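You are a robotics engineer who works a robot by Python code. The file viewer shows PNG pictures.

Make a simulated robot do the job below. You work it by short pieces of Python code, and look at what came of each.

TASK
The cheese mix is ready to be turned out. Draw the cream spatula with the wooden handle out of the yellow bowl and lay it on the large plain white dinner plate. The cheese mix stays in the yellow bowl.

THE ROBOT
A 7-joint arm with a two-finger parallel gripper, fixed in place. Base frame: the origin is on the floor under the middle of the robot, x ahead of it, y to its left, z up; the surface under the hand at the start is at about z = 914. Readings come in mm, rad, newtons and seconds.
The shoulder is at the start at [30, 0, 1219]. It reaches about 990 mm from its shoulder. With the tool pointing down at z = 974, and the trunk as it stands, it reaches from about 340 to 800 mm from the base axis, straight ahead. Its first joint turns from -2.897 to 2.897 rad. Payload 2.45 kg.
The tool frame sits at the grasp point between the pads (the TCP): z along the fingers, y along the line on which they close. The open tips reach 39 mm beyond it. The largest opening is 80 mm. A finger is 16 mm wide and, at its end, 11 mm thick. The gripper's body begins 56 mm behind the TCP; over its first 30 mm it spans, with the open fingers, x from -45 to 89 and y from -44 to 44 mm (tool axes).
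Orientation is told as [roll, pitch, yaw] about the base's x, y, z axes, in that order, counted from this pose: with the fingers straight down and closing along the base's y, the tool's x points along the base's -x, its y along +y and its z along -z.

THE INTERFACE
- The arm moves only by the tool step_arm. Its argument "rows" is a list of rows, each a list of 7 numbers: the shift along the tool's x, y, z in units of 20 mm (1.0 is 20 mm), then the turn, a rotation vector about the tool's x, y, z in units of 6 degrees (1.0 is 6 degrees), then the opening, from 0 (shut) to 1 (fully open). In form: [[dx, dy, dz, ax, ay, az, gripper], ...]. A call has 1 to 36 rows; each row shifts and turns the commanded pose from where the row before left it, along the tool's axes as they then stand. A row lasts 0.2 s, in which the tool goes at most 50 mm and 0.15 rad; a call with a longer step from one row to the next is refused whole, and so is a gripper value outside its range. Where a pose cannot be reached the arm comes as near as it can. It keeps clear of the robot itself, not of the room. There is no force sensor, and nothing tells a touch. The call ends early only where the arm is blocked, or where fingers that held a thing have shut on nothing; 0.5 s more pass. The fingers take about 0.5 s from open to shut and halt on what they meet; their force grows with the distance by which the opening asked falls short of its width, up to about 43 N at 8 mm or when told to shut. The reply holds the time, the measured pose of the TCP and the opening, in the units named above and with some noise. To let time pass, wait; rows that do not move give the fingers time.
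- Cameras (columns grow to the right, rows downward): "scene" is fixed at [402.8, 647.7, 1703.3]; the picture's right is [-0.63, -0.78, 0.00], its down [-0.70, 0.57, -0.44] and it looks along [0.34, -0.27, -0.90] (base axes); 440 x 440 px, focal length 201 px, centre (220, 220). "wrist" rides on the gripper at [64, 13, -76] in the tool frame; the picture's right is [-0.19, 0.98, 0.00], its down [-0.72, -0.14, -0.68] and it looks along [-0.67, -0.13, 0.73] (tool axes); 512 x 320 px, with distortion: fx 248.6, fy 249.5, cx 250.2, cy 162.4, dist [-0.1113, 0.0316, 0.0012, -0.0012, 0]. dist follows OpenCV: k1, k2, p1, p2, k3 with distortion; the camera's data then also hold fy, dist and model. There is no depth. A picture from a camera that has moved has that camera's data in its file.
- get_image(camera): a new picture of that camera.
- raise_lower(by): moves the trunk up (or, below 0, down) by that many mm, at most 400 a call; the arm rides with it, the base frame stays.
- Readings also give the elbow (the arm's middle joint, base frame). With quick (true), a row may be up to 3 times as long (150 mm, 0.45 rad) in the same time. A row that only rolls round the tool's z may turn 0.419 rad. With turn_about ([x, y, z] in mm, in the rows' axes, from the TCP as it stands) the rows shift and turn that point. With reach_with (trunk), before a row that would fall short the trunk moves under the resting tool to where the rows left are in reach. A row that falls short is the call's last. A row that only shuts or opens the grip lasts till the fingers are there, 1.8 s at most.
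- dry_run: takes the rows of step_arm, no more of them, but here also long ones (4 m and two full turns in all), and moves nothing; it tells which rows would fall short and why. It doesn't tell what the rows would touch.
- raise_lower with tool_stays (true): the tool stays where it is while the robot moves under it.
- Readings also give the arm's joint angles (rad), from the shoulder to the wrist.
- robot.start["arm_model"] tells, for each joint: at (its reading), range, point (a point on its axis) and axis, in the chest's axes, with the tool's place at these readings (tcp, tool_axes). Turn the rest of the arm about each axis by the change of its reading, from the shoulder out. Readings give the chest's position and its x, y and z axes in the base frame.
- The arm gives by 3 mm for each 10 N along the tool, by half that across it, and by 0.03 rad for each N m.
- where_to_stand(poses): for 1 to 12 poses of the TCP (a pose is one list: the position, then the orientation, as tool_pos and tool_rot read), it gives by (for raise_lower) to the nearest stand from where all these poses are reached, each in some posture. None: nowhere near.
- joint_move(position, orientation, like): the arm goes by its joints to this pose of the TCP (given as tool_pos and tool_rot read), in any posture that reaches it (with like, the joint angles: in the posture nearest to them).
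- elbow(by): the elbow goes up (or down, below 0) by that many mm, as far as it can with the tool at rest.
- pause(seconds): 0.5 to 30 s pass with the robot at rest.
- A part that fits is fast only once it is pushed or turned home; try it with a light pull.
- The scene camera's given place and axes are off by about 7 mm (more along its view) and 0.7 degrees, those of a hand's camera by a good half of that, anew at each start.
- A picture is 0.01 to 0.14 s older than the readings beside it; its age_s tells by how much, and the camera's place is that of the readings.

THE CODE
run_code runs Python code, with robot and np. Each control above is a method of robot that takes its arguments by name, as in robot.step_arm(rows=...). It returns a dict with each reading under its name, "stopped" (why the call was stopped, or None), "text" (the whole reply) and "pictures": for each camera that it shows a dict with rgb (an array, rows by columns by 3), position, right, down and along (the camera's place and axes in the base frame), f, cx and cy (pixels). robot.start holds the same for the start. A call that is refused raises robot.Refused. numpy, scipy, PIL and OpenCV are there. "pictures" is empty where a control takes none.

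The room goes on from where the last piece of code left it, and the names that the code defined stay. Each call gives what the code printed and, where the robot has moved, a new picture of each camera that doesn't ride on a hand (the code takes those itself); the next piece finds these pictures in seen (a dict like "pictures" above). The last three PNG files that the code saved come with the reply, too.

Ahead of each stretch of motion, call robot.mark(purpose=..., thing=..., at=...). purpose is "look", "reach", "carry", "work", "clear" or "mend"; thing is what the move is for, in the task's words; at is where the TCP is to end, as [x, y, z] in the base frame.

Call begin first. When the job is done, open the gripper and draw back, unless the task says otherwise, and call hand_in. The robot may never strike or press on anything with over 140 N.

Request:
begin()

```text
The code runs in /workdir/runs/start0.
time_s: 0.0
tool_pos: [575.8, 131.0, 1208.3]
tool_rot: [0.001, 0.001, 0.001]
finger_gap: 80.2
joint angles: [-0.154, 0.466, 0.112, 1.625, -0.058, 1.052, 0.283]
elbow: [245.6, 39.7, 1564.4]
trunk travel left (down, up): [-247.0, 293.0]
chest position: [1.3, 1.1, 1217.6]
chest axes: [[1.0, 0.0, -0.0003], [0.0, 1.0, -0.0001], [0.0003, 0.0001, 1.0]]
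at 0 s; pictures: scene
```

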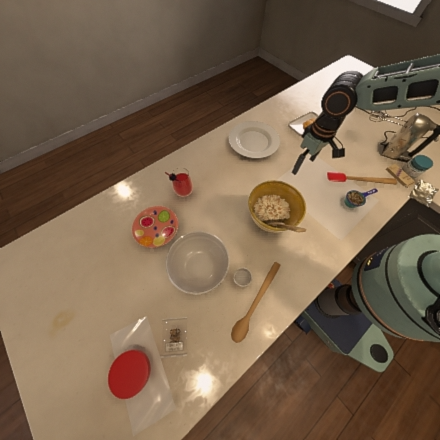

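```python
from PIL import Image
import cv2
print(robot.start.keys())
print(robot.start['arm_model'])
s=robot.get_image(camera='scene'); w=robot.get_image(camera='wrist')
print(s['text']); print(w['text'])
S=s['pictures']['scene']; W=w['pictures']['wrist']
print({k:v for k,v in S.items() if k!='rgb'});print({k:v for k,v in W.items() if k!='rgb'})
Image.fromarray(S['rgb']).resize((1320,1320),Image.LANCZOS).save('s.png')
Image.fromarray(S['rgb'][100:260,200:360]).resize((1280,1280),Image.BICUBIC).save('s2.png')
Image.fromarray(W['rgb']).resize((1536,960),Image.LANCZOS).save('w.png')
```

```text
dict_keys(['stopped', 'text', 'time_s', 'tool_pos', 'tool_rot', 'finger_gap', 'joint angles', 'elbow', 'trunk travel left (down, up)', 'chest position', 'chest axes', 'pictures', 'arm_model'])
{'at': [-0.15324, 0.4667, 0.11205, 1.6256, -0.05812, 1.05278, 0.28239], 'range': [[-2.86234, 2.86234], [-1.46608, 2.05949], [-2.56563, 2.56563], [0.03491, 2.56563], [-2.86234, 2.86234], [-2.00713, 2.00713], [-3.00197, 3.00197]], 'point': [[29.7, -0.1, -172.8], [29.6, -0.1, 0.3], [83.7, 8.3, 109.0], [243.8, 37.5, 344.9], [363.2, 69.7, 319.9], [575.7, 131.3, 193.9], [575.7, 131.3, 123.9]], 'axis': [[0.0003, 0.0001, -1.0], [-0.1526, 0.9883, 0.0], [0.4443, 0.0686, 0.8932], [-0.2504, 0.9668, 0.0503], [0.8345, 0.2419, -0.4951], [-0.2785, 0.9604, -0.0002], [0.0002, -0.0001, -1.0]], 'slides': [False, False, False, False, False, False, False], 'tcp': [575.7, 131.3, -9.8], 'tool_axes': [[-1.0, 0.0001, -0.0002], [0.0001, 1.0, -0.0001], [0.0002, -0.0001, -1.0]]}
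taken
taken
{'position': array([ 402.8,  647.7, 1703.3]), 'right': array([-0.6293, -0.7772,  0.    ]), 'down': array([-0.6991,  0.566 , -0.4369]), 'along': array([ 0.3396, -0.2749, -0.8995]), 'f': 201.0, 'cx': 220.0, 'cy': 220.0, 'age_s': 0.062}
{'position': array([ 513.1,  145.4, 1283.1]), 'right': array([ 0.1941,  0.981 , -0.0014]), 'down': array([ 0.7179, -0.1411,  0.6817]), 'along': array([ 0.6686, -0.1333, -0.7316]), 'f': 248.6, 'cx': 250.2, 'cy': 162.4, 'fy': 249.5, 'dist': array([-0.1113,  0.0316,  0.0012, -0.0012,  0.    ]), 'model': 'radial', 'age_s': 0.033}
at 0 s; pictures: s.png, s2.png, w.png
```

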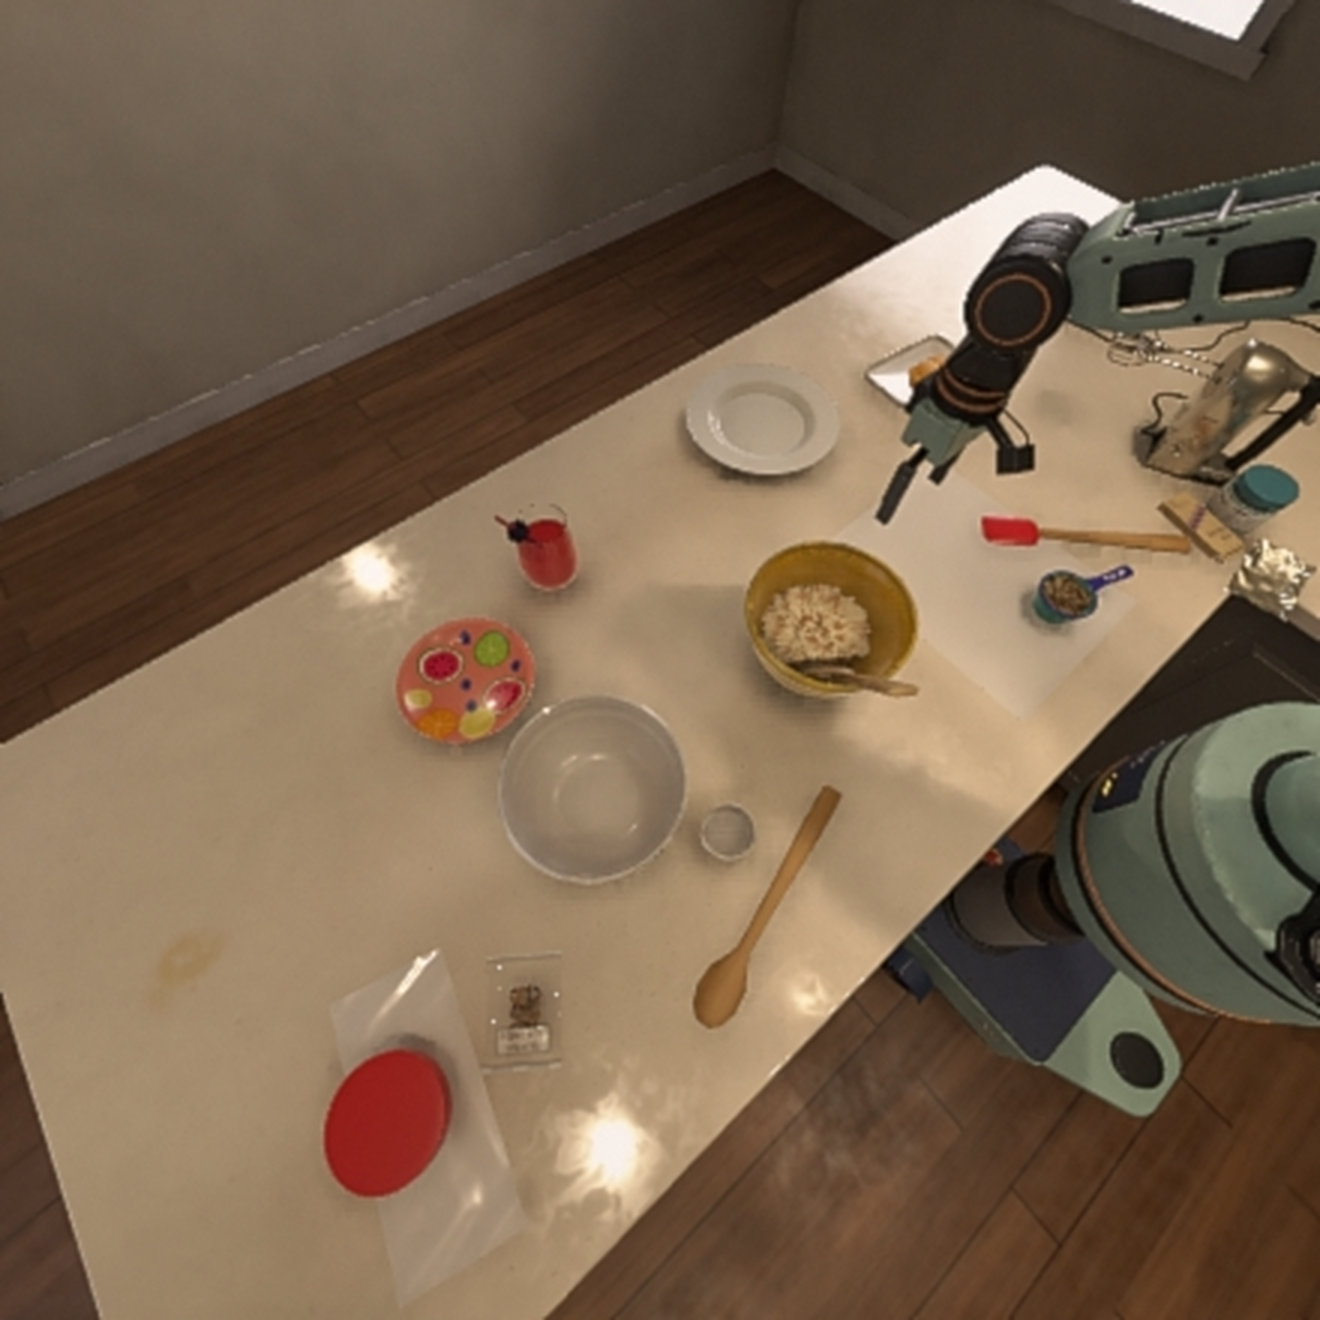

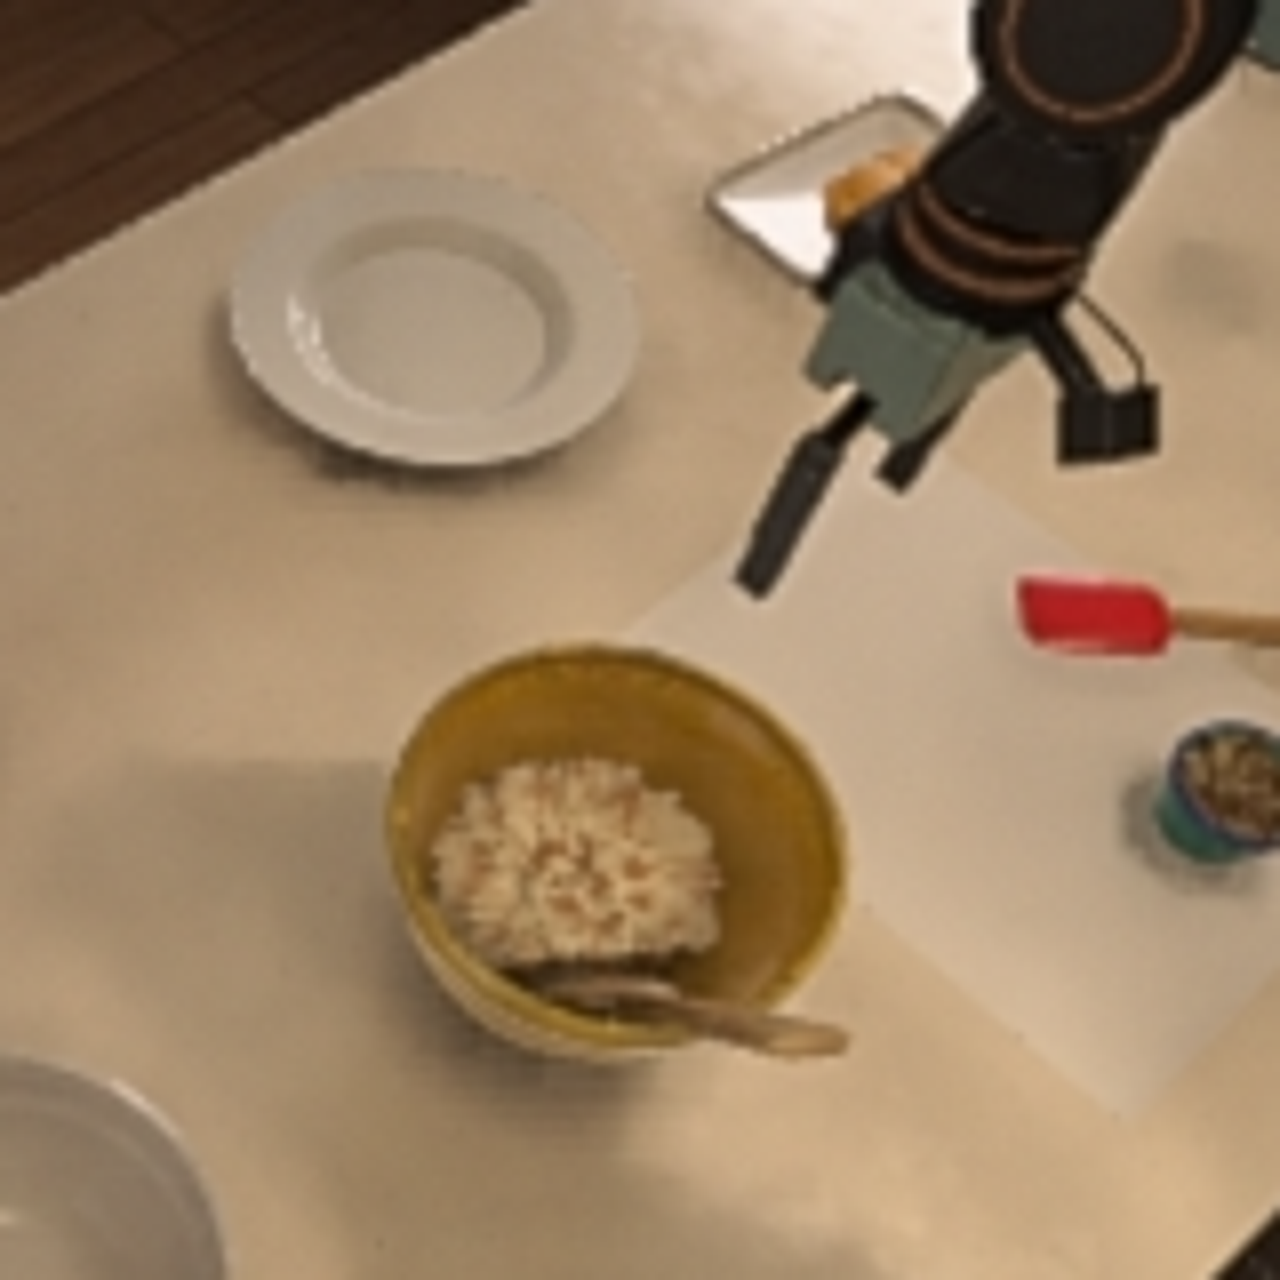

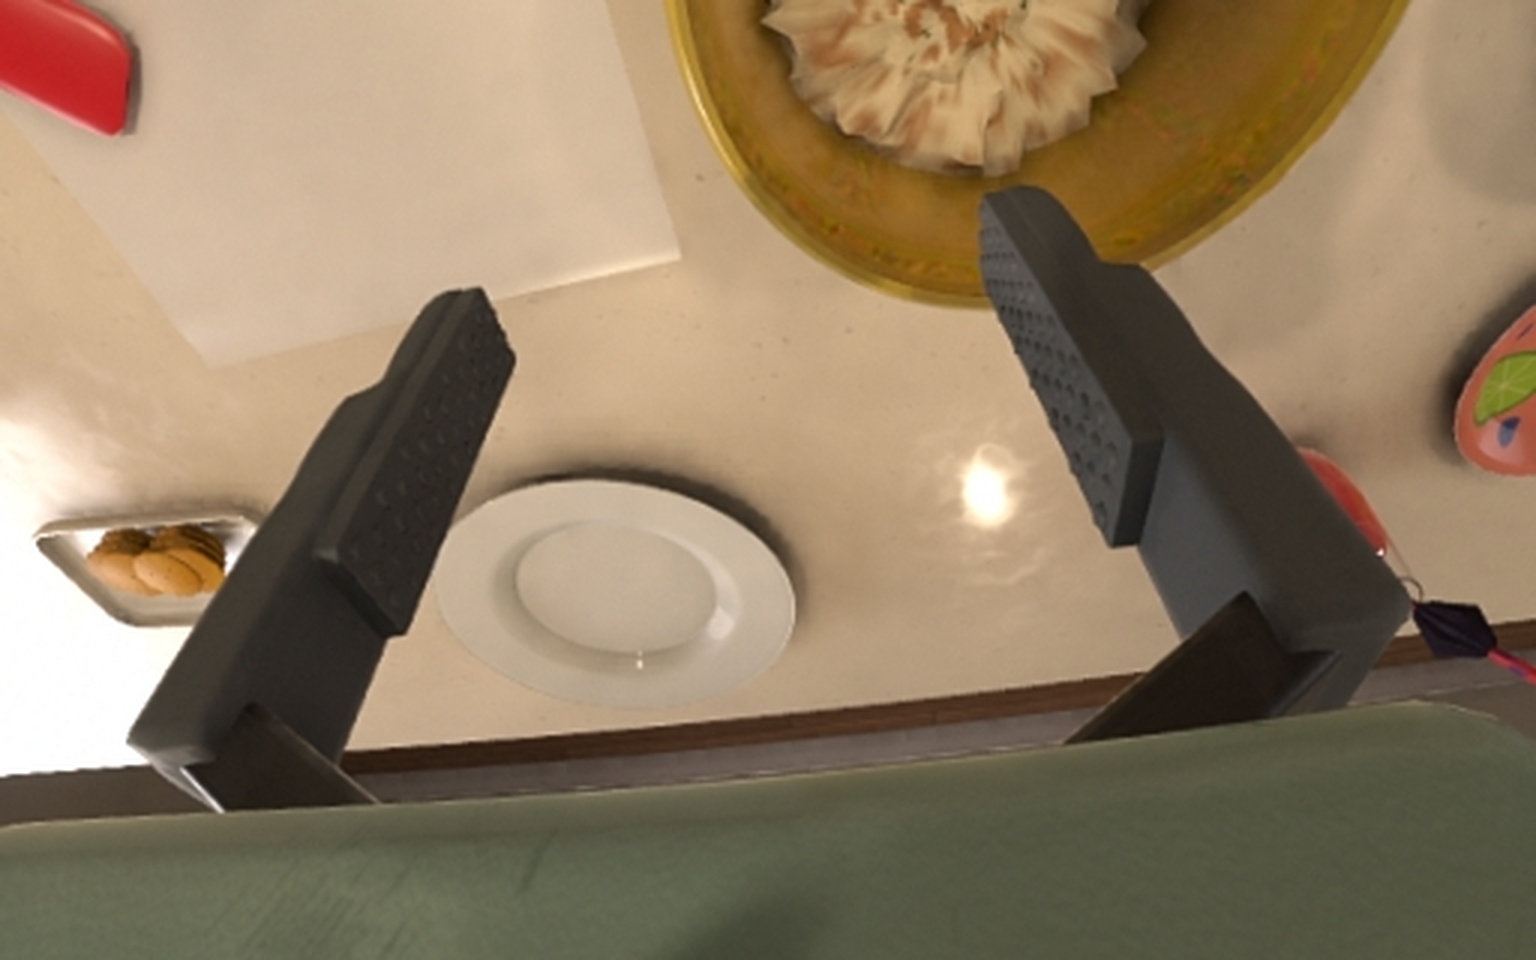

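```python
from scipy.spatial.transform import Rotation as Rot
from scipy.optimize import least_squares
def ray(C,u,v):
    if 'dist' in C:
        K=np.array([[C['f'],0,C['cx']],[0,C['fy'],C['cy']],[0,0,1]])
        x,y=cv2.undistortPointsIter(np.array([[[u,v]]],float),K,np.array(C['dist']),None,None,(3,100,1e-9))[0,0]
    else:
        x=(u-C['cx'])/C['f'];y=(v-C['cy'])/C['f']
    d=x*np.array(C['right'])+y*np.array(C['down'])+np.array(C['along'])
    return np.array(C['position']),d/np.linalg.norm(d)
def onz(C,u,v,z):
    p,d=ray(C,u,v);return p+d*(z-p[2])/d[2]
def proj(C,P):
    P=np.atleast_2d(P)-np.array(C['position'])
    z=P@np.array(C['along']);x=P@np.array(C['right'])/z;y=P@np.array(C['down'])/z
    if 'dist' in C:
        k1,k2,p1,p2,k3=C['dist'];r=x*x+y*y;m=1+k1*r+k2*r*r
        x,y=x*m+2*p1*x*y+p2*(r+2*x*x),y*m+p1*(r+2*y*y)+2*p2*x*y
        return np.c_[x*C['f']+C['cx'],y*C['fy']+C['cy']]
    return np.c_[x*C['f']+C['cx'],y*C['f']+C['cy']]
def tri(obs):
    A=np.zeros((3,3));b=np.zeros(3)
    for C,u,v in obs:
        p,d=ray(C,u,v);M=np.eye(3)-np.outer(d,d);A+=M;b+=M@p
    X=np.linalg.solve(A,b)
    return X,[np.round(proj(C,X)[0]-[u,v],1) for C,u,v in obs]
def avg(cam,n=8):
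    ims=[robot.get_image(camera=cam)['pictures'][cam] for _ in range(n)]
    C=dict(ims[-1]);C['rgb']=np.mean([i['rgb'].astype(float) for i in ims],0).round().astype(np.uint8)
    for k in ['position','right','down','along']: C[k]=np.mean([i[k] for i in ims],0)
    return C
def crop(C,x0,y0,x1,y1,k,name):
    Image.fromarray(C['rgb'][y0:y1,x0:x1]).resize(((x1-x0)*k,(y1-y0)*k),Image.BICUBIC).save(name)
S0=avg('scene');W0=avg('wrist')
s2=lambda p:(200+p[0]/8-.5,100+p[1]/8-.5)
w3=lambda p:(p[0]/3-.5,p[1]/3-.5)
def circ(obs,x0):
    def f(x):
        return [np.linalg.norm(onz(C,u,v,x[2])[:2]-x[:2])-x[3] for C,u,v in obs]
    r=least_squares(f,x0);return r.x.round(1),np.round(r.fun,1)
pl=[(S0,*s2(p)) for p in [(231,310),(262,225),(400,168),(520,184),(615,255),(639,325),(600,410),(460,466),(350,447),(270,390)]]+[(W0,*w3(p)) for p in [(590,479),(500,494),(436,585),(480,660),(640,708),(750,680),(795,605),(760,540),(680,494)]]
print(circ(pl,[800,0,935,120]))
bw=[(S0,*s2(p)) for p in [(386,820),(420,725),(500,665),(590,643),(700,668),(800,750),(848,860),(820,965),(620,1045),(520,1015),(430,925)]]+[(W0,*w3(p)) for p in [(666,10),(690,100),(750,200),(850,280),(960,308),(1200,245),(1300,155),(1400,20)]]
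print(circ(bw,[550,200,1020,120]))
crop(S0,240,170,320,245,16,'s2.png')
for z in [930,980,1020,1060,1100]:
    print(z,onz(S0,*s2((845,1040)),z),onz(S0,*s2((680,1000)),z),onz(S0,*s2((540,985)),z))
```

```text
(array([976. , -59. , 904.7, 144.6]), array([-2.1, -0.3, -2.6, -2.9, -6.4, -7.3, -7.1, -2.1, -1.8, -4.4,  5.5,
        7.3,  4.3,  7.9,  3.6,  1.5,  1. ,  1.8,  4. ]))
(array([ 571.3,  225.1, 1026.9,  110.6]), array([ 3.8,  3.6,  3.4,  5.9,  3.1, -2.5, -2.1, -1.8, -0.2,  0.5, -2.8,
        5.2,  2.3, -2.3, -6. , -8.8, -4.1, -1.8,  4.5]))
930 [436.45385429 162.53413622 930.        ] [506.56274161 212.58471657 930.        ] [559.40695289 263.92153664 930.        ]
980 [434.27786475 193.90397094 980.        ] [499.85365448 240.7183829  980.        ] [549.28106689 288.73586894 980.        ]
1020 [ 432.53707311  218.99983871 1020.        ] [ 494.48638477  263.22531596 1020.        ] [ 541.18035809  308.58733478 1020.        ]
1060 [ 430.79628148  244.09570649 1060.        ] [ 489.11911506  285.73224902 1060.        ] [ 533.07964929  328.43880062 1060.        ]
1100 [ 429.05548984  269.19157427 1100.        ] [ 483.75184536  308.23918208 1100.        ] [ 524.97894049  348.29026646 1100.        ]
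at 0 s; pictures: s2.png
```

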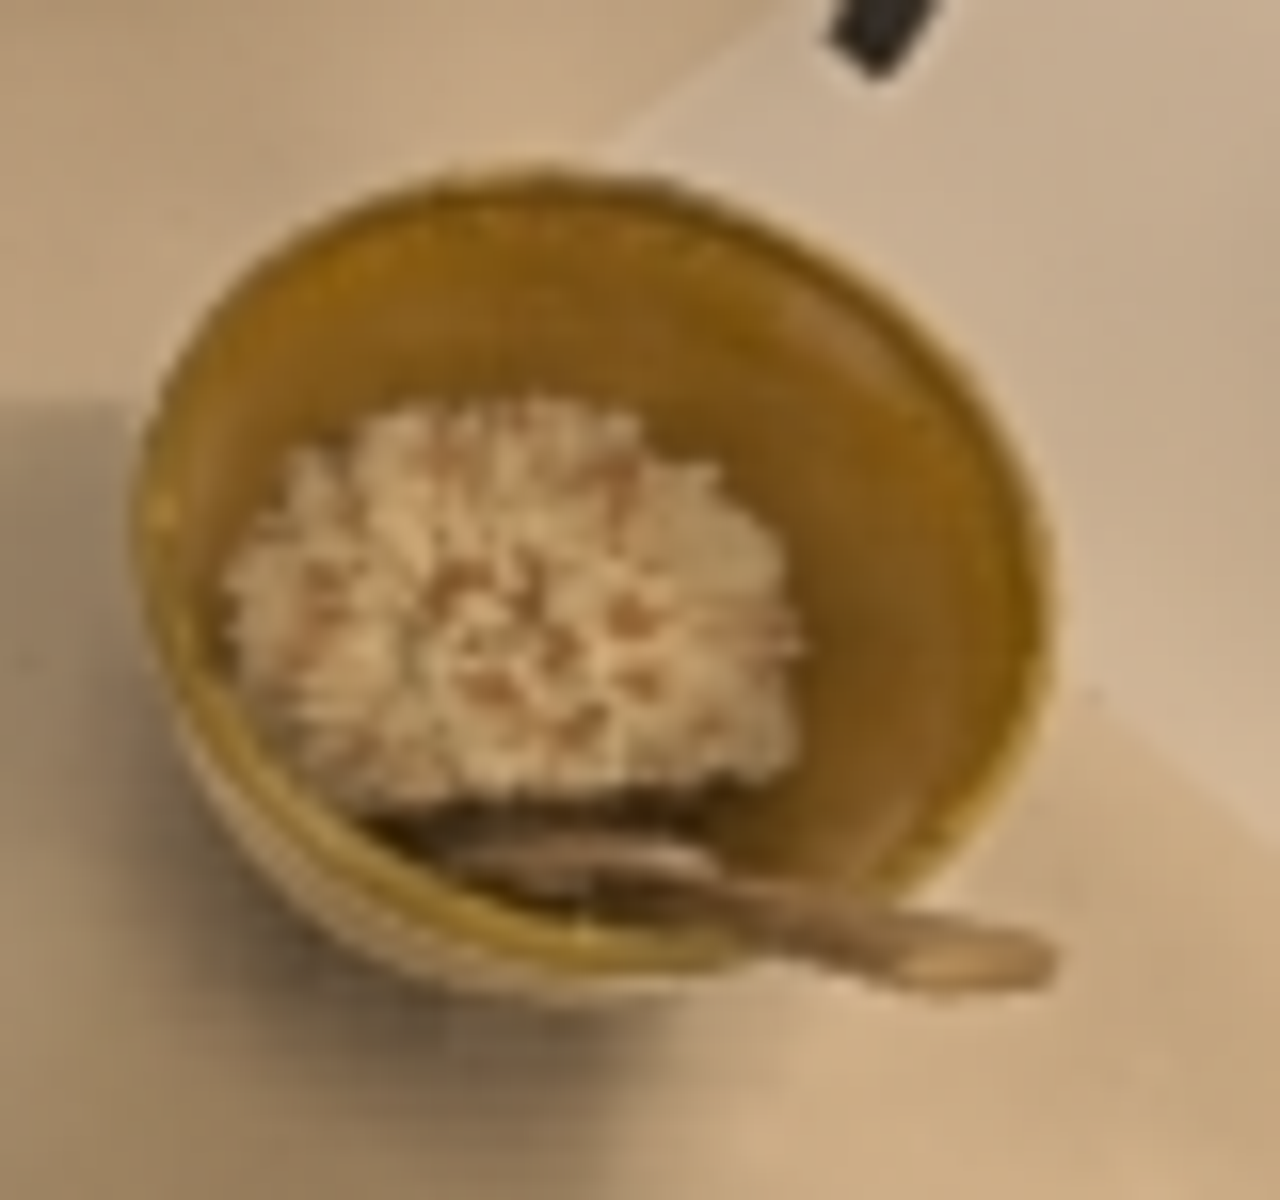

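```python
from scipy.spatial.transform import Slerp
R0=np.diag([-1.,1,-1])
def rpy2R(r): return Rot.from_euler('xyz',r).as_matrix()@R0
def R2rpy(R): return Rot.from_matrix(R@R0.T).as_euler('xyz')
last=robot.start
def pose(): return np.array(last['tool_pos'],float),rpy2R(last['tool_rot'])
def rows_from(poses,grips,p=None,R=None):
    if p is None: p,R=pose()
    rows=[]
    for (q,Q),g in zip(poses,grips):
        d=R.T@(q-p)/20; a=np.degrees(Rot.from_matrix(R.T@Q).as_rotvec())/6
        rows.append([*map(float,d),*map(float,a),float(g)]);p,R=q,Q
    return rows
def ease(n):
    t=np.arange(1,n+1)/n;return 0.35*t+0.65*(3*t*t-2*t**3)
def line(q,Q,n,p=None,R=None):
    if p is None: p,R=pose()
    sl=Slerp([0,1],Rot.from_matrix([R,Q]))
    return [(p+(np.array(q)-p)*s,sl(min(s,1)).as_matrix()) for s in ease(n)]
def go(rows,**k):
    global last
    last=robot.step_arm(rows=rows,**k);print(last['text']);return last
rows=rows_from(line([395,235,1260],rpy2R([0,0,np.radians(-15)]),9),[1]*9)
print(robot.dry_run(rows=rows)['text'])
for z in [925,935,945]:
  for obs in (pl[:10],pl[10:]):
    P=np.array([onz(C,u,v,z)[:2] for C,u,v in obs])
    r=least_squares(lambda x:np.linalg.norm(P-x[:2],axis=1)-x[2],[900,0,130]);print(z,r.x.round(1),r.fun.round(1))
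print(tri([(S0,*s2((1020,578))),(W0,*w3((118,135)))]))
print(tri([(S0,*s2((706,202))),(W0,*w3((258,512)))]))
print(tri([(S0,*s2((895,96))),(W0,*w3((130,625)))]))
p,R=pose()
print((proj(S0,[p+R@[0,45,39],p+R@[0,-45,39]])+.5-[200,100])*8)
```

```text
every row is in reach
925 [963.5 -39.6 137.4] [-0.9  0.8  0.   1.3 -0.6 -1.  -1.   2.4  1.4 -2.4]
925 [949.9 -50.5 140.8] [ 0.5  1.1 -2.6  1.5  0.2 -0.1 -0.4 -0.5  0.2]
935 [956.3 -30.8 135.6] [-0.9  0.8  0.   1.3 -0.6 -1.  -1.   2.3  1.3 -2.3]
935 [937.7 -45.1 136.9] [ 0.5  1.1 -2.5  1.4  0.2 -0.1 -0.4 -0.5  0.2]
945 [949.1 -21.9 133.8] [-0.9  0.8  0.   1.3 -0.6 -1.  -1.   2.3  1.3 -2.3]
945 [925.5 -39.6 132.9] [ 0.5  1.1 -2.5  1.4  0.2 -0.1 -0.4 -0.5  0.2]
(array([ 554.6506111 , -124.13476078,  970.25835432]), [array([ 2.8, -0.3]), array([10.9,  4.1])])
(array([ 1585.56575878, -1428.02686347,   -81.70662818]), [array([ 0., -0.]), array([ 0., -0.])])
(array([ 928.68529037, -514.96460168,  890.43570899]), [array([ 2.3, -1.1]), array([ 5.6, -1. ])])
[[783.84786259 592.31862874]
 [923.68461553 487.4746939 ]]
at 0 s; pictures: scene
```

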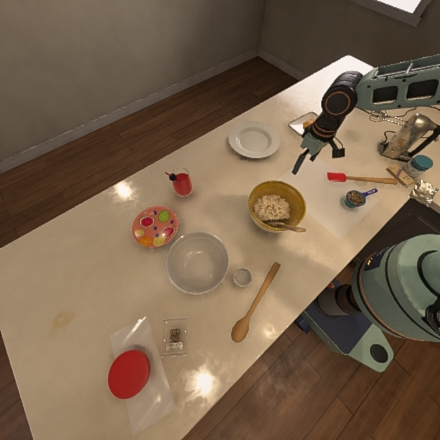

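```python
robot.mark(purpose='reach',thing='cream spatula with the wooden handle',at=[395,235,1260])
go(rows)
W1=avg('wrist');S1=avg('scene')
crop(W1,0,0,512,320,3,'w.png');crop(S1,220,110,440,290,6,'s.png')
```

```text
time_s: 3.3
tool_pos: [395.9, 235.7, 1259.2]
tool_rot: [0.0, -0.003, -0.259]
finger_gap: 80.2
joint angles: [0.112, 0.166, 0.759, 1.969, -0.136, 1.052, 0.965]
elbow: [126.3, 14.6, 1613.4]
joints allow a turn about the tool's z of: [0.175, -4.887]
trunk travel left (down, up): [-247.0, 293.0]
chest position: [1.5, 0.8, 1217.9]
chest axes: [[1.0, 0.0, -0.0005], [0.0, 1.0, 0.0002], [0.0005, -0.0002, 1.0]]
at 3 s; pictures: scene, w.png, s.png
```

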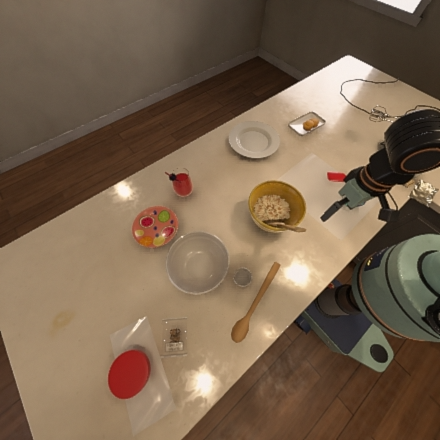

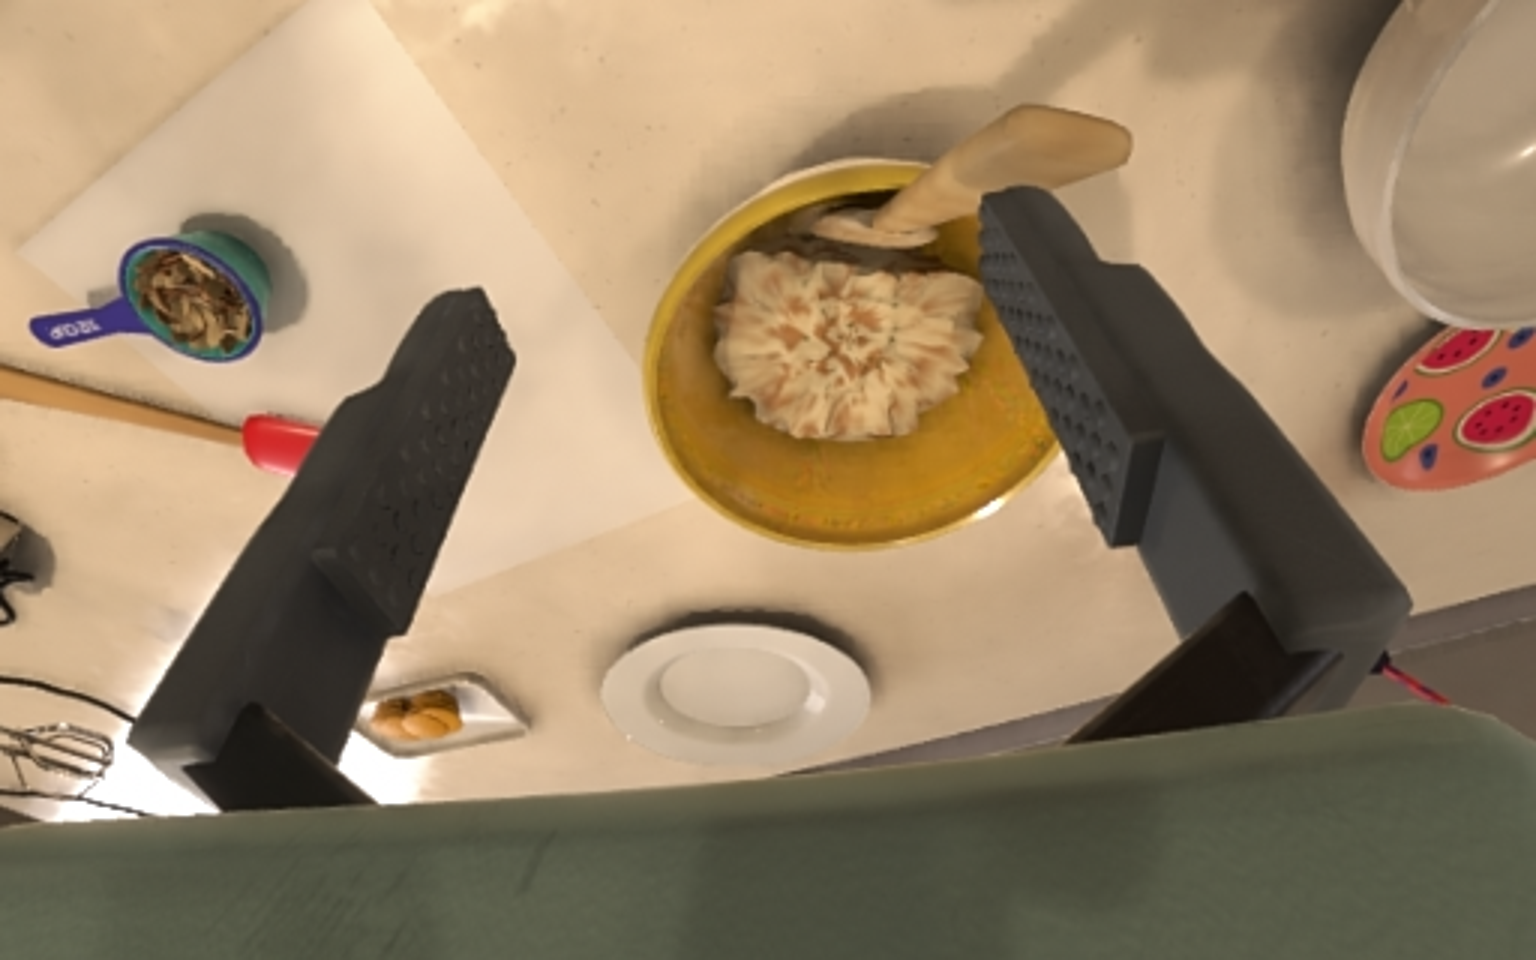

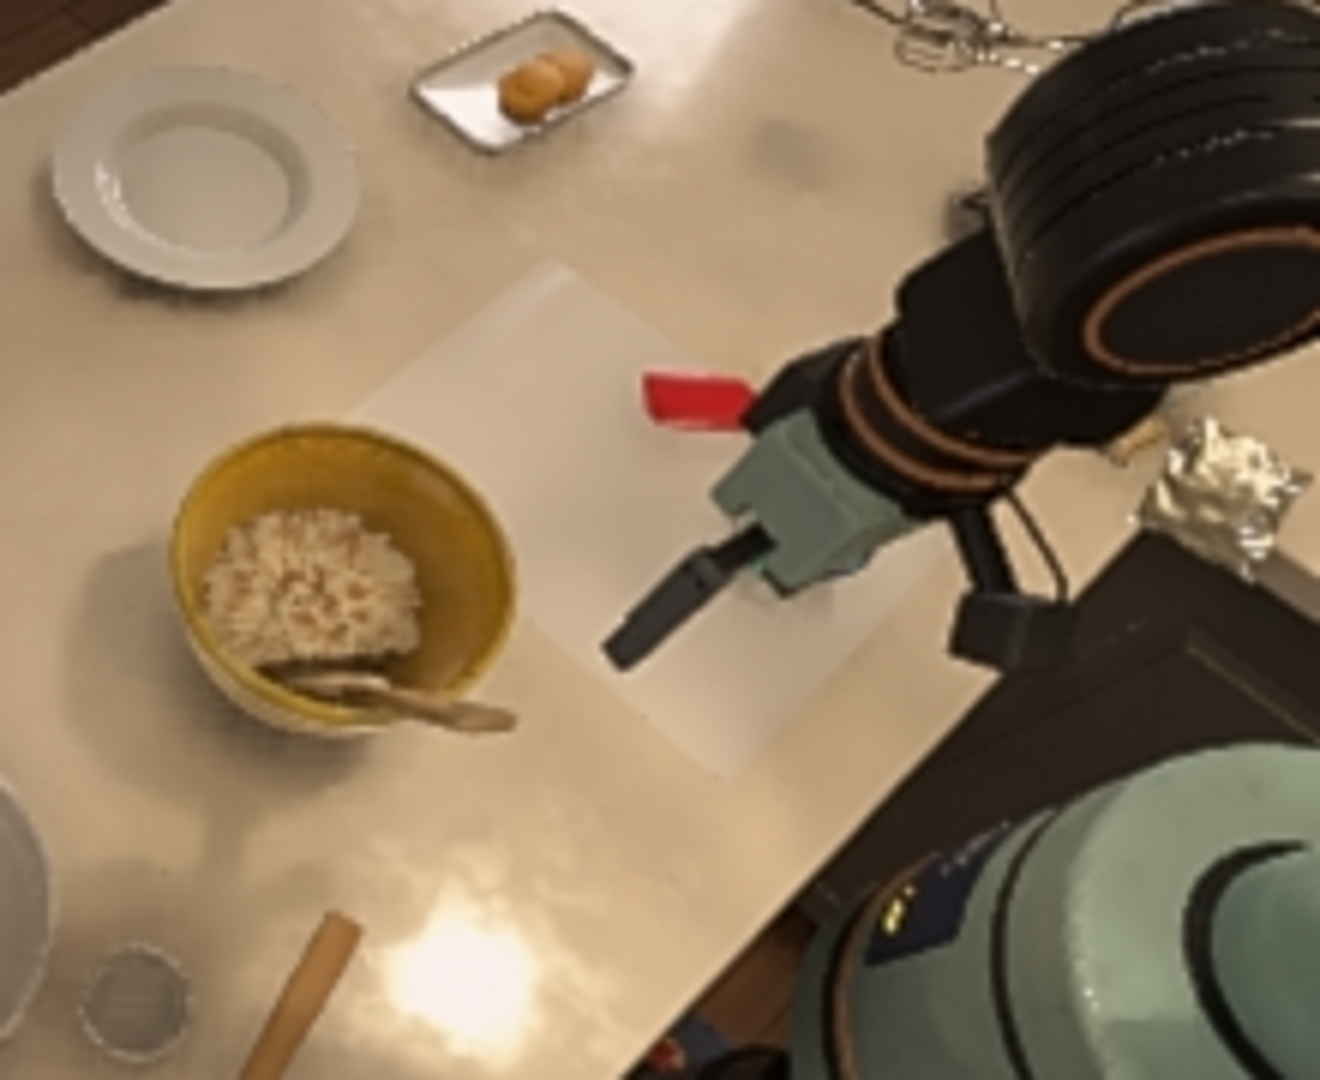

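```python
crop(W1,230,20,390,120,10,'w.png');crop(S1,255,210,315,245,24,'s.png')
s6=lambda p:(220+p[0]/6-.5,110+p[1]/6-.5)
s16=lambda p:(240+p[0]/16-.5,170+p[1]/16-.5)
for a,b in [((975,962),(1070,135)),((1055,958),(1010,122)),((895,965),(1130,145)),((665,885),(895,220))]:
    print(tri([(S1,*s16(a)),(W1,*w3(b))]))
```

```text
(array([ 430.39761307,  310.66497773, 1142.22536592]), [array([0.6, 2. ]), array([-1. ,  8.5])])
(array([ 421.43446863,  297.3577839 , 1140.89068967]), [array([0.6, 2. ]), array([-0.8,  8.6])])
(array([ 438.97541721,  324.20381434, 1143.94306331]), [array([0.6, 2.2]), array([-1.4,  9. ])])
(array([502.26489236, 261.21464498, 991.01076698]), [array([0.2, 1.1]), array([-0.4,  3. ])])
at 3 s; pictures: w.png, s.png
```

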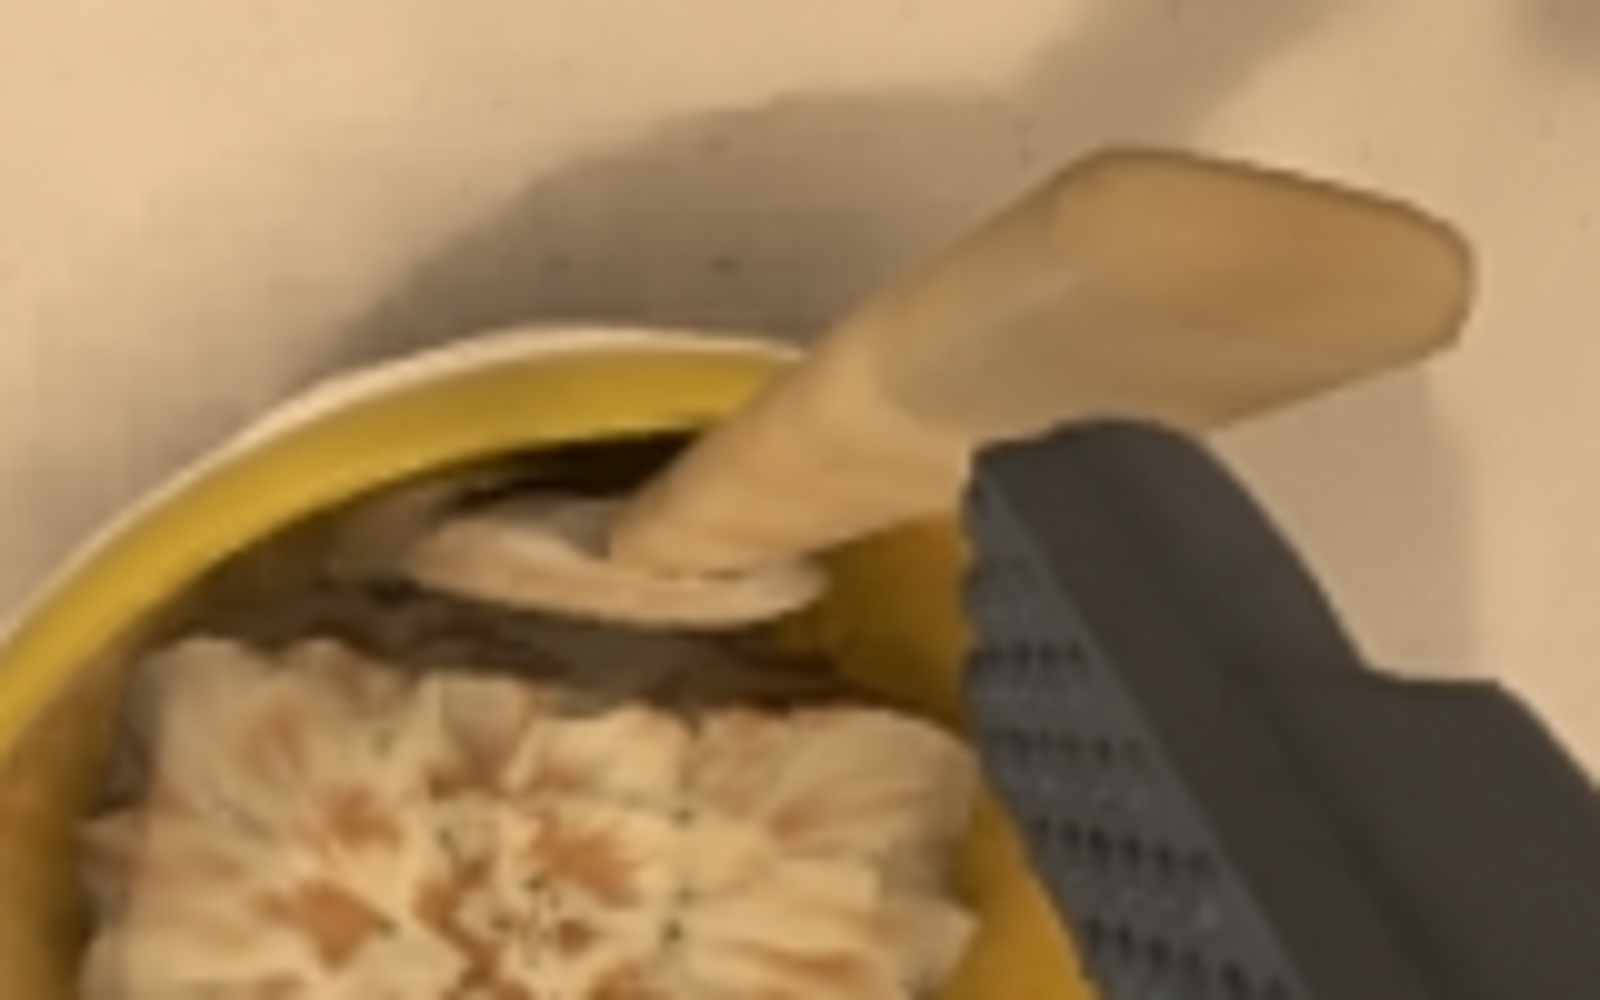

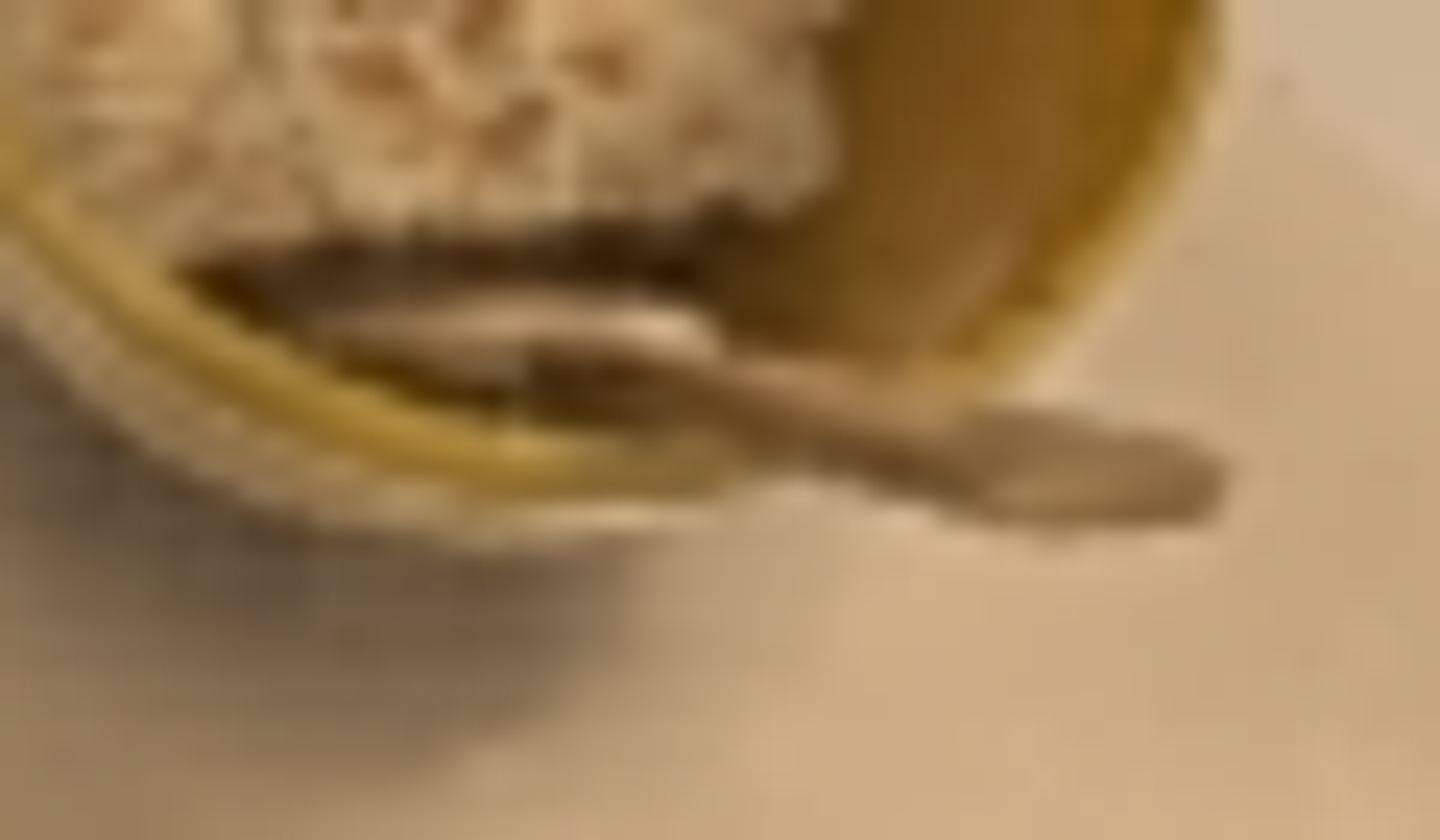

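```python
s3=w3
T0=(np.array(robot.start['tool_pos']),rpy2R(robot.start['tool_rot']));T1=pose()
def adj(C,x):
    M=np.array([C['right'],C['down'],C['along']]).T
    M2=M@Rot.from_rotvec(np.radians(x[3:6])).as_matrix()
    D=dict(C);D['position']=np.array(C['position'])+M@x[:3];D['right'],D['down'],D['along']=M2.T;return D
cams={'S':S0,'W0':W0,'W1':W1}
w10=lambda p:(230+p[0]/10-.5,20+p[1]/10-.5)
s24=lambda p:(255+p[0]/24-.5,210+p[1]/24-.5)
pts={
 'paperFR':([('S',s6((553,258))),('W0',w3((210,368)))],914),
 'paperNR':([('S',s3((1138,603))),('W1',w3((18,250)))],914),
 'redA':([('S',s6((644,373))),('W0',w3((120,137)))],None),
 'trayA':([('S',s6((412,90))),('W1',w3((530,729)))],None),
 'trayB':([('S',s6((487,153))),('W1',w3((475,674))),('W0',w3((255,510)))],None),
 'trayC':([('S',s6((550,10))),('W1',w3((400,757))),('W0',w3((128,625)))],None),
 'trayD':([('S',s6((635,70))),('W0',w3((36,532)))],None),
 'cupH':([('S',s3((1131,571))),('W1',w3((33,333)))],None),
 'lime':([('S',s3((492,649))),('W1',w3((1412,429)))],None),
 'hend':([('S',s24((1105,490))),('W1',w10((1265,222)))],None),
}
rims={'plate':[('S',(u,v)) for C,u,v in pl[:10]]+[('W0',(u,v)) for C,u,v in pl[10:]]+[('W1',w3(p)) for p in [(601,690),(630,650),(730,623),(820,640),(871,695),(840,743),(740,768),(650,750)]],
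 'bowl':[('S',(u,v)) for C,u,v in bw[:11]]+[('W0',(u,v)) for C,u,v in bw[11:]]+[('W1',w3(p)) for p in [(643,370),(670,290),(740,212),(870,165),(670,465),(750,530),(860,551),(960,532),(1050,465)]]}
known=[('S',s2((748,588)),T0[0]+T0[1]@[0,46,39]),('S',s2((888,482)),T0[0]+T0[1]@[0,-42,39]),('S',s6((612,660)),T1[0]+T1[1]@[0,46,39])]
def ba():
    names=list(pts);x0=[0]*12
    for n in names: x0+=list(tri([(cams[c],*uv) for c,uv in pts[n][0]])[0])
    x0+=[945,-40,935,136,571,225,1027,110]
    def f(x):
        cs={k:adj(C,x[:6] if k[0]=='S' else x[6:12]) for k,C in cams.items()}
        r=list(x[:12]/np.array([5,5,9,.6,.6,.6,3,3,4,.35,.35,.35]))
        for i,n in enumerate(names):
            X=x[12+3*i:15+3*i]
            for c,uv in pts[n][0]: r+=list((proj(cs[c],X)[0]-uv)/(.6 if c=='S' else 1))
            if pts[n][1]: r.append((X[2]-pts[n][1])/2)
        for j,n in enumerate(rims):
            q=x[len(x)-8+4*j:][:4]
            for c,uv in rims[n]: r.append((np.linalg.norm(onz(cs[c],*uv,q[2])[:2]-q[:2])-q[3])/2.5)
        for c,uv,X in known: r+=list((proj(cs[c],X)[0]-uv)/1.)
        return np.array(r)
    r=least_squares(f,np.array(x0,float),loss='soft_l1');x=r.x
    print(x[:12].round(2),np.sqrt(np.mean(r.fun**2)))
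    for i,n in enumerate(names): print(n,x[12+3*i:15+3*i].round(1))
    print(x[-8:].round(1));print(r.fun.round(1));return x
X=ba()
Sc=adj(S0,X[:6]);W1c=adj(W1,X[6:12])
for a,b in [((1228,480),(1060,190)),((985,500),(1470,275)),((625,355),(705,545)),((725,345),(410,545)),((850,415),(900,430))]:
    print(tri([(Sc,*s24(a)),(W1c,*w10(b))]))
for y in (40,-40):
  for x in (8,-8): print(x,y,(proj(W1c,T1[0]+T1[1]@[x,y,39])+.5)*3,(proj(W1,T1[0]+T1[1]@[x,y,39])+.5)*3)
```

```text
[ 1.08  0.6  -1.74 -0.25  0.86  0.1   0.97  2.91  6.79  0.27  0.02  0.03] 0.4750943346244118
paperFR [ 688.5 -225.5  914. ]
paperNR [ 303.  -234.2  914. ]
redA [ 557.6 -172.9  923.5]
trayA [ 906.6 -283.1  917.7]
trayB [ 814.7 -292.5  899.5]
trayC [ 896.  -473.5  920.2]
trayD [ 802.5 -503.9  894.2]
cupH [ 343.6 -234.6  953.8]
lime [859.4 578.5 913.7]
hend [ 422.4  308.3 1151.8]
[ 943.8  -46.   928.9  137.   559.8  223.2 1037.2  110.6]
[ 0.2  0.1 -0.2 -0.4  1.4  0.2  0.3  1.   1.7  0.8  0.1  0.1  0.1 -0.3
  0.1 -0.2 -0.  -1.  -0.1 -0.5 -0.  -0.  -0.4 -0.1 -0.2 -0.1  0.3 -0.3
  0.3 -0.3 -0.   0.5 -0.5 -0.1  0.2  0.5  0.7 -0.3 -0.1  0.3  0.7 -0.4
  0.2 -0.   0.1  0.   0.2  0.   0.1  0.   0.   0.3 -0.1  0.3  0.2  1.
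 -0.   0.3 -0.3  0.  -0.2  0.7  0.  -0.5 -1.1  0.3  0.3 -0.8  0.   0.2
 -1.2  0.2 -0.2  0.1  0.2 -0.1  0.   0.4  0.3  0.6 -0.  -0.1  0.3  0.2
 -0.1  0.3 -0.4 -0.7  0.5  0.  -1.2 -0.4 -0.   0.4  0.4 -1.5 -0.2 -0.
  0.   0.3 -0.   0.3 -0.5 -0.3  0.2 -0.3  0.3  0.5  0.2  0.2  0.4  1.2
 -0.2  0.3 -0.2 -0.3  0.4 -0.4 -0.9]
(array([ 414.40658221,  294.90156547, 1152.63057653]), [array([0.1, 0.2]), array([-0.1,  1. ])])
(array([ 431.919184  ,  320.87448934, 1153.13771096]), [array([0. , 0.2]), array([-0.2,  0.9])])
(array([ 492.8281385 ,  264.31545197, 1015.71577975]), [array([-0., -0.]), array([-0. , -0.1])])
(array([490.88313576, 225.65491119, 975.16627682]), [array([-0.1, -0.6]), array([ 0.2, -1.7])])
(array([ 456.65780134,  285.90920969, 1086.07230935]), [array([0. , 0.1]), array([-0.1,  0.4])])
8 40 [[983.2889772  204.51070277]] [[977.76956823 233.91418139]]
-8 40 [[983.52401477 295.46276196]] [[978.11938527 318.26106587]]
8 -40 [[498.80527273 293.97497995]] [[516.9314723  316.45500891]]
-8 -40 [[534.11934575 371.81916327]] [[549.61796253 389.12175683]]
at 3 s; pictures: none, as the robot has not moved
```

```python
E=np.array([422.6,308.2,1152.]);a=np.array([70.4,-44,-136.]);a/=np.linalg.norm(a)
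Rg=rpy2R(np.radians([0,17,-33]))
G=E+38*a;Pg=G-24*Rg[:,2];Ppre=Pg-70*Rg[:,2]
print(Pg,Ppre)
Rp=rpy2R(np.radians([0,-37,-3]))
ps=[(Ppre,Rg),(Pg,Rg),(Pg-50*a,Rg),(Pg-50*a+[-15,10,120],Rg),(np.array([600,100,1200.]),rpy2R(np.radians([0,-15,-18]))),(np.array([765,-37,1050.]),Rp),(np.array([765,-37,962.]),Rp)]
r=robot.dry_run(rows=rows_from(ps,[1]*len(ps)));print(r['text'])
rows=rows_from(line(Ppre,Rg,7),[1]*7);print(robot.dry_run(rows=rows)['text'])
```

```text
[ 445.27449637  293.88480389 1142.51683772] [ 462.43874443  282.73821087 1209.45817064]
every row is in reach
every row is in reach
at 3 s; pictures: scene
```

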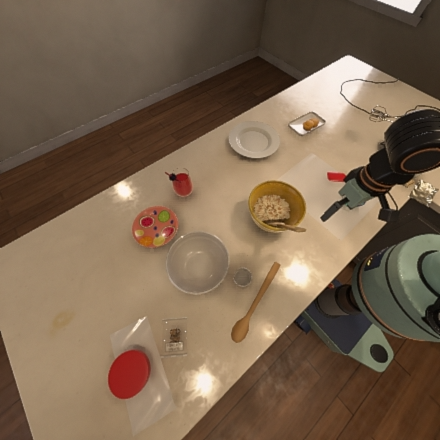

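```python
robot.mark(purpose='reach',thing='cream spatula with the wooden handle',at=[float(v) for v in Pg.round()])
go(rows);T2=pose()
W2=avg('wrist');S2=avg('scene')
crop(W2,0,0,512,320,3,'w.png');crop(S2,220,110,440,290,6,'s.png')
W2c=adj(W2,X[6:12]);print((proj(W2c,[E,G,E+159*a,E+266*a])+.5)*3)
```

```text
time_s: 5.3
tool_pos: [462.7, 282.6, 1209.4]
tool_rot: [0.001, 0.292, -0.577]
finger_gap: 80.2
joint angles: [0.024, 0.51, 0.682, 1.707, -0.045, 1.138, 1.21]
elbow: [257.5, 20.1, 1560.1]
joints allow a turn about the tool's z of: [2.094, -5.061]
trunk travel left (down, up): [-247.0, 293.0]
chest position: [1.3, 1.2, 1217.9]
chest axes: [[1.0, 0.0, -0.0003], [0.0, 1.0, -0.0001], [0.0003, 0.0001, 1.0]]
[[709.5741587   71.10436317]
 [745.19950788 176.57616471]
 [797.11354776 332.93642342]
 [816.58461623 392.47642046]]
at 5 s; pictures: scene, w.png, s.png
```

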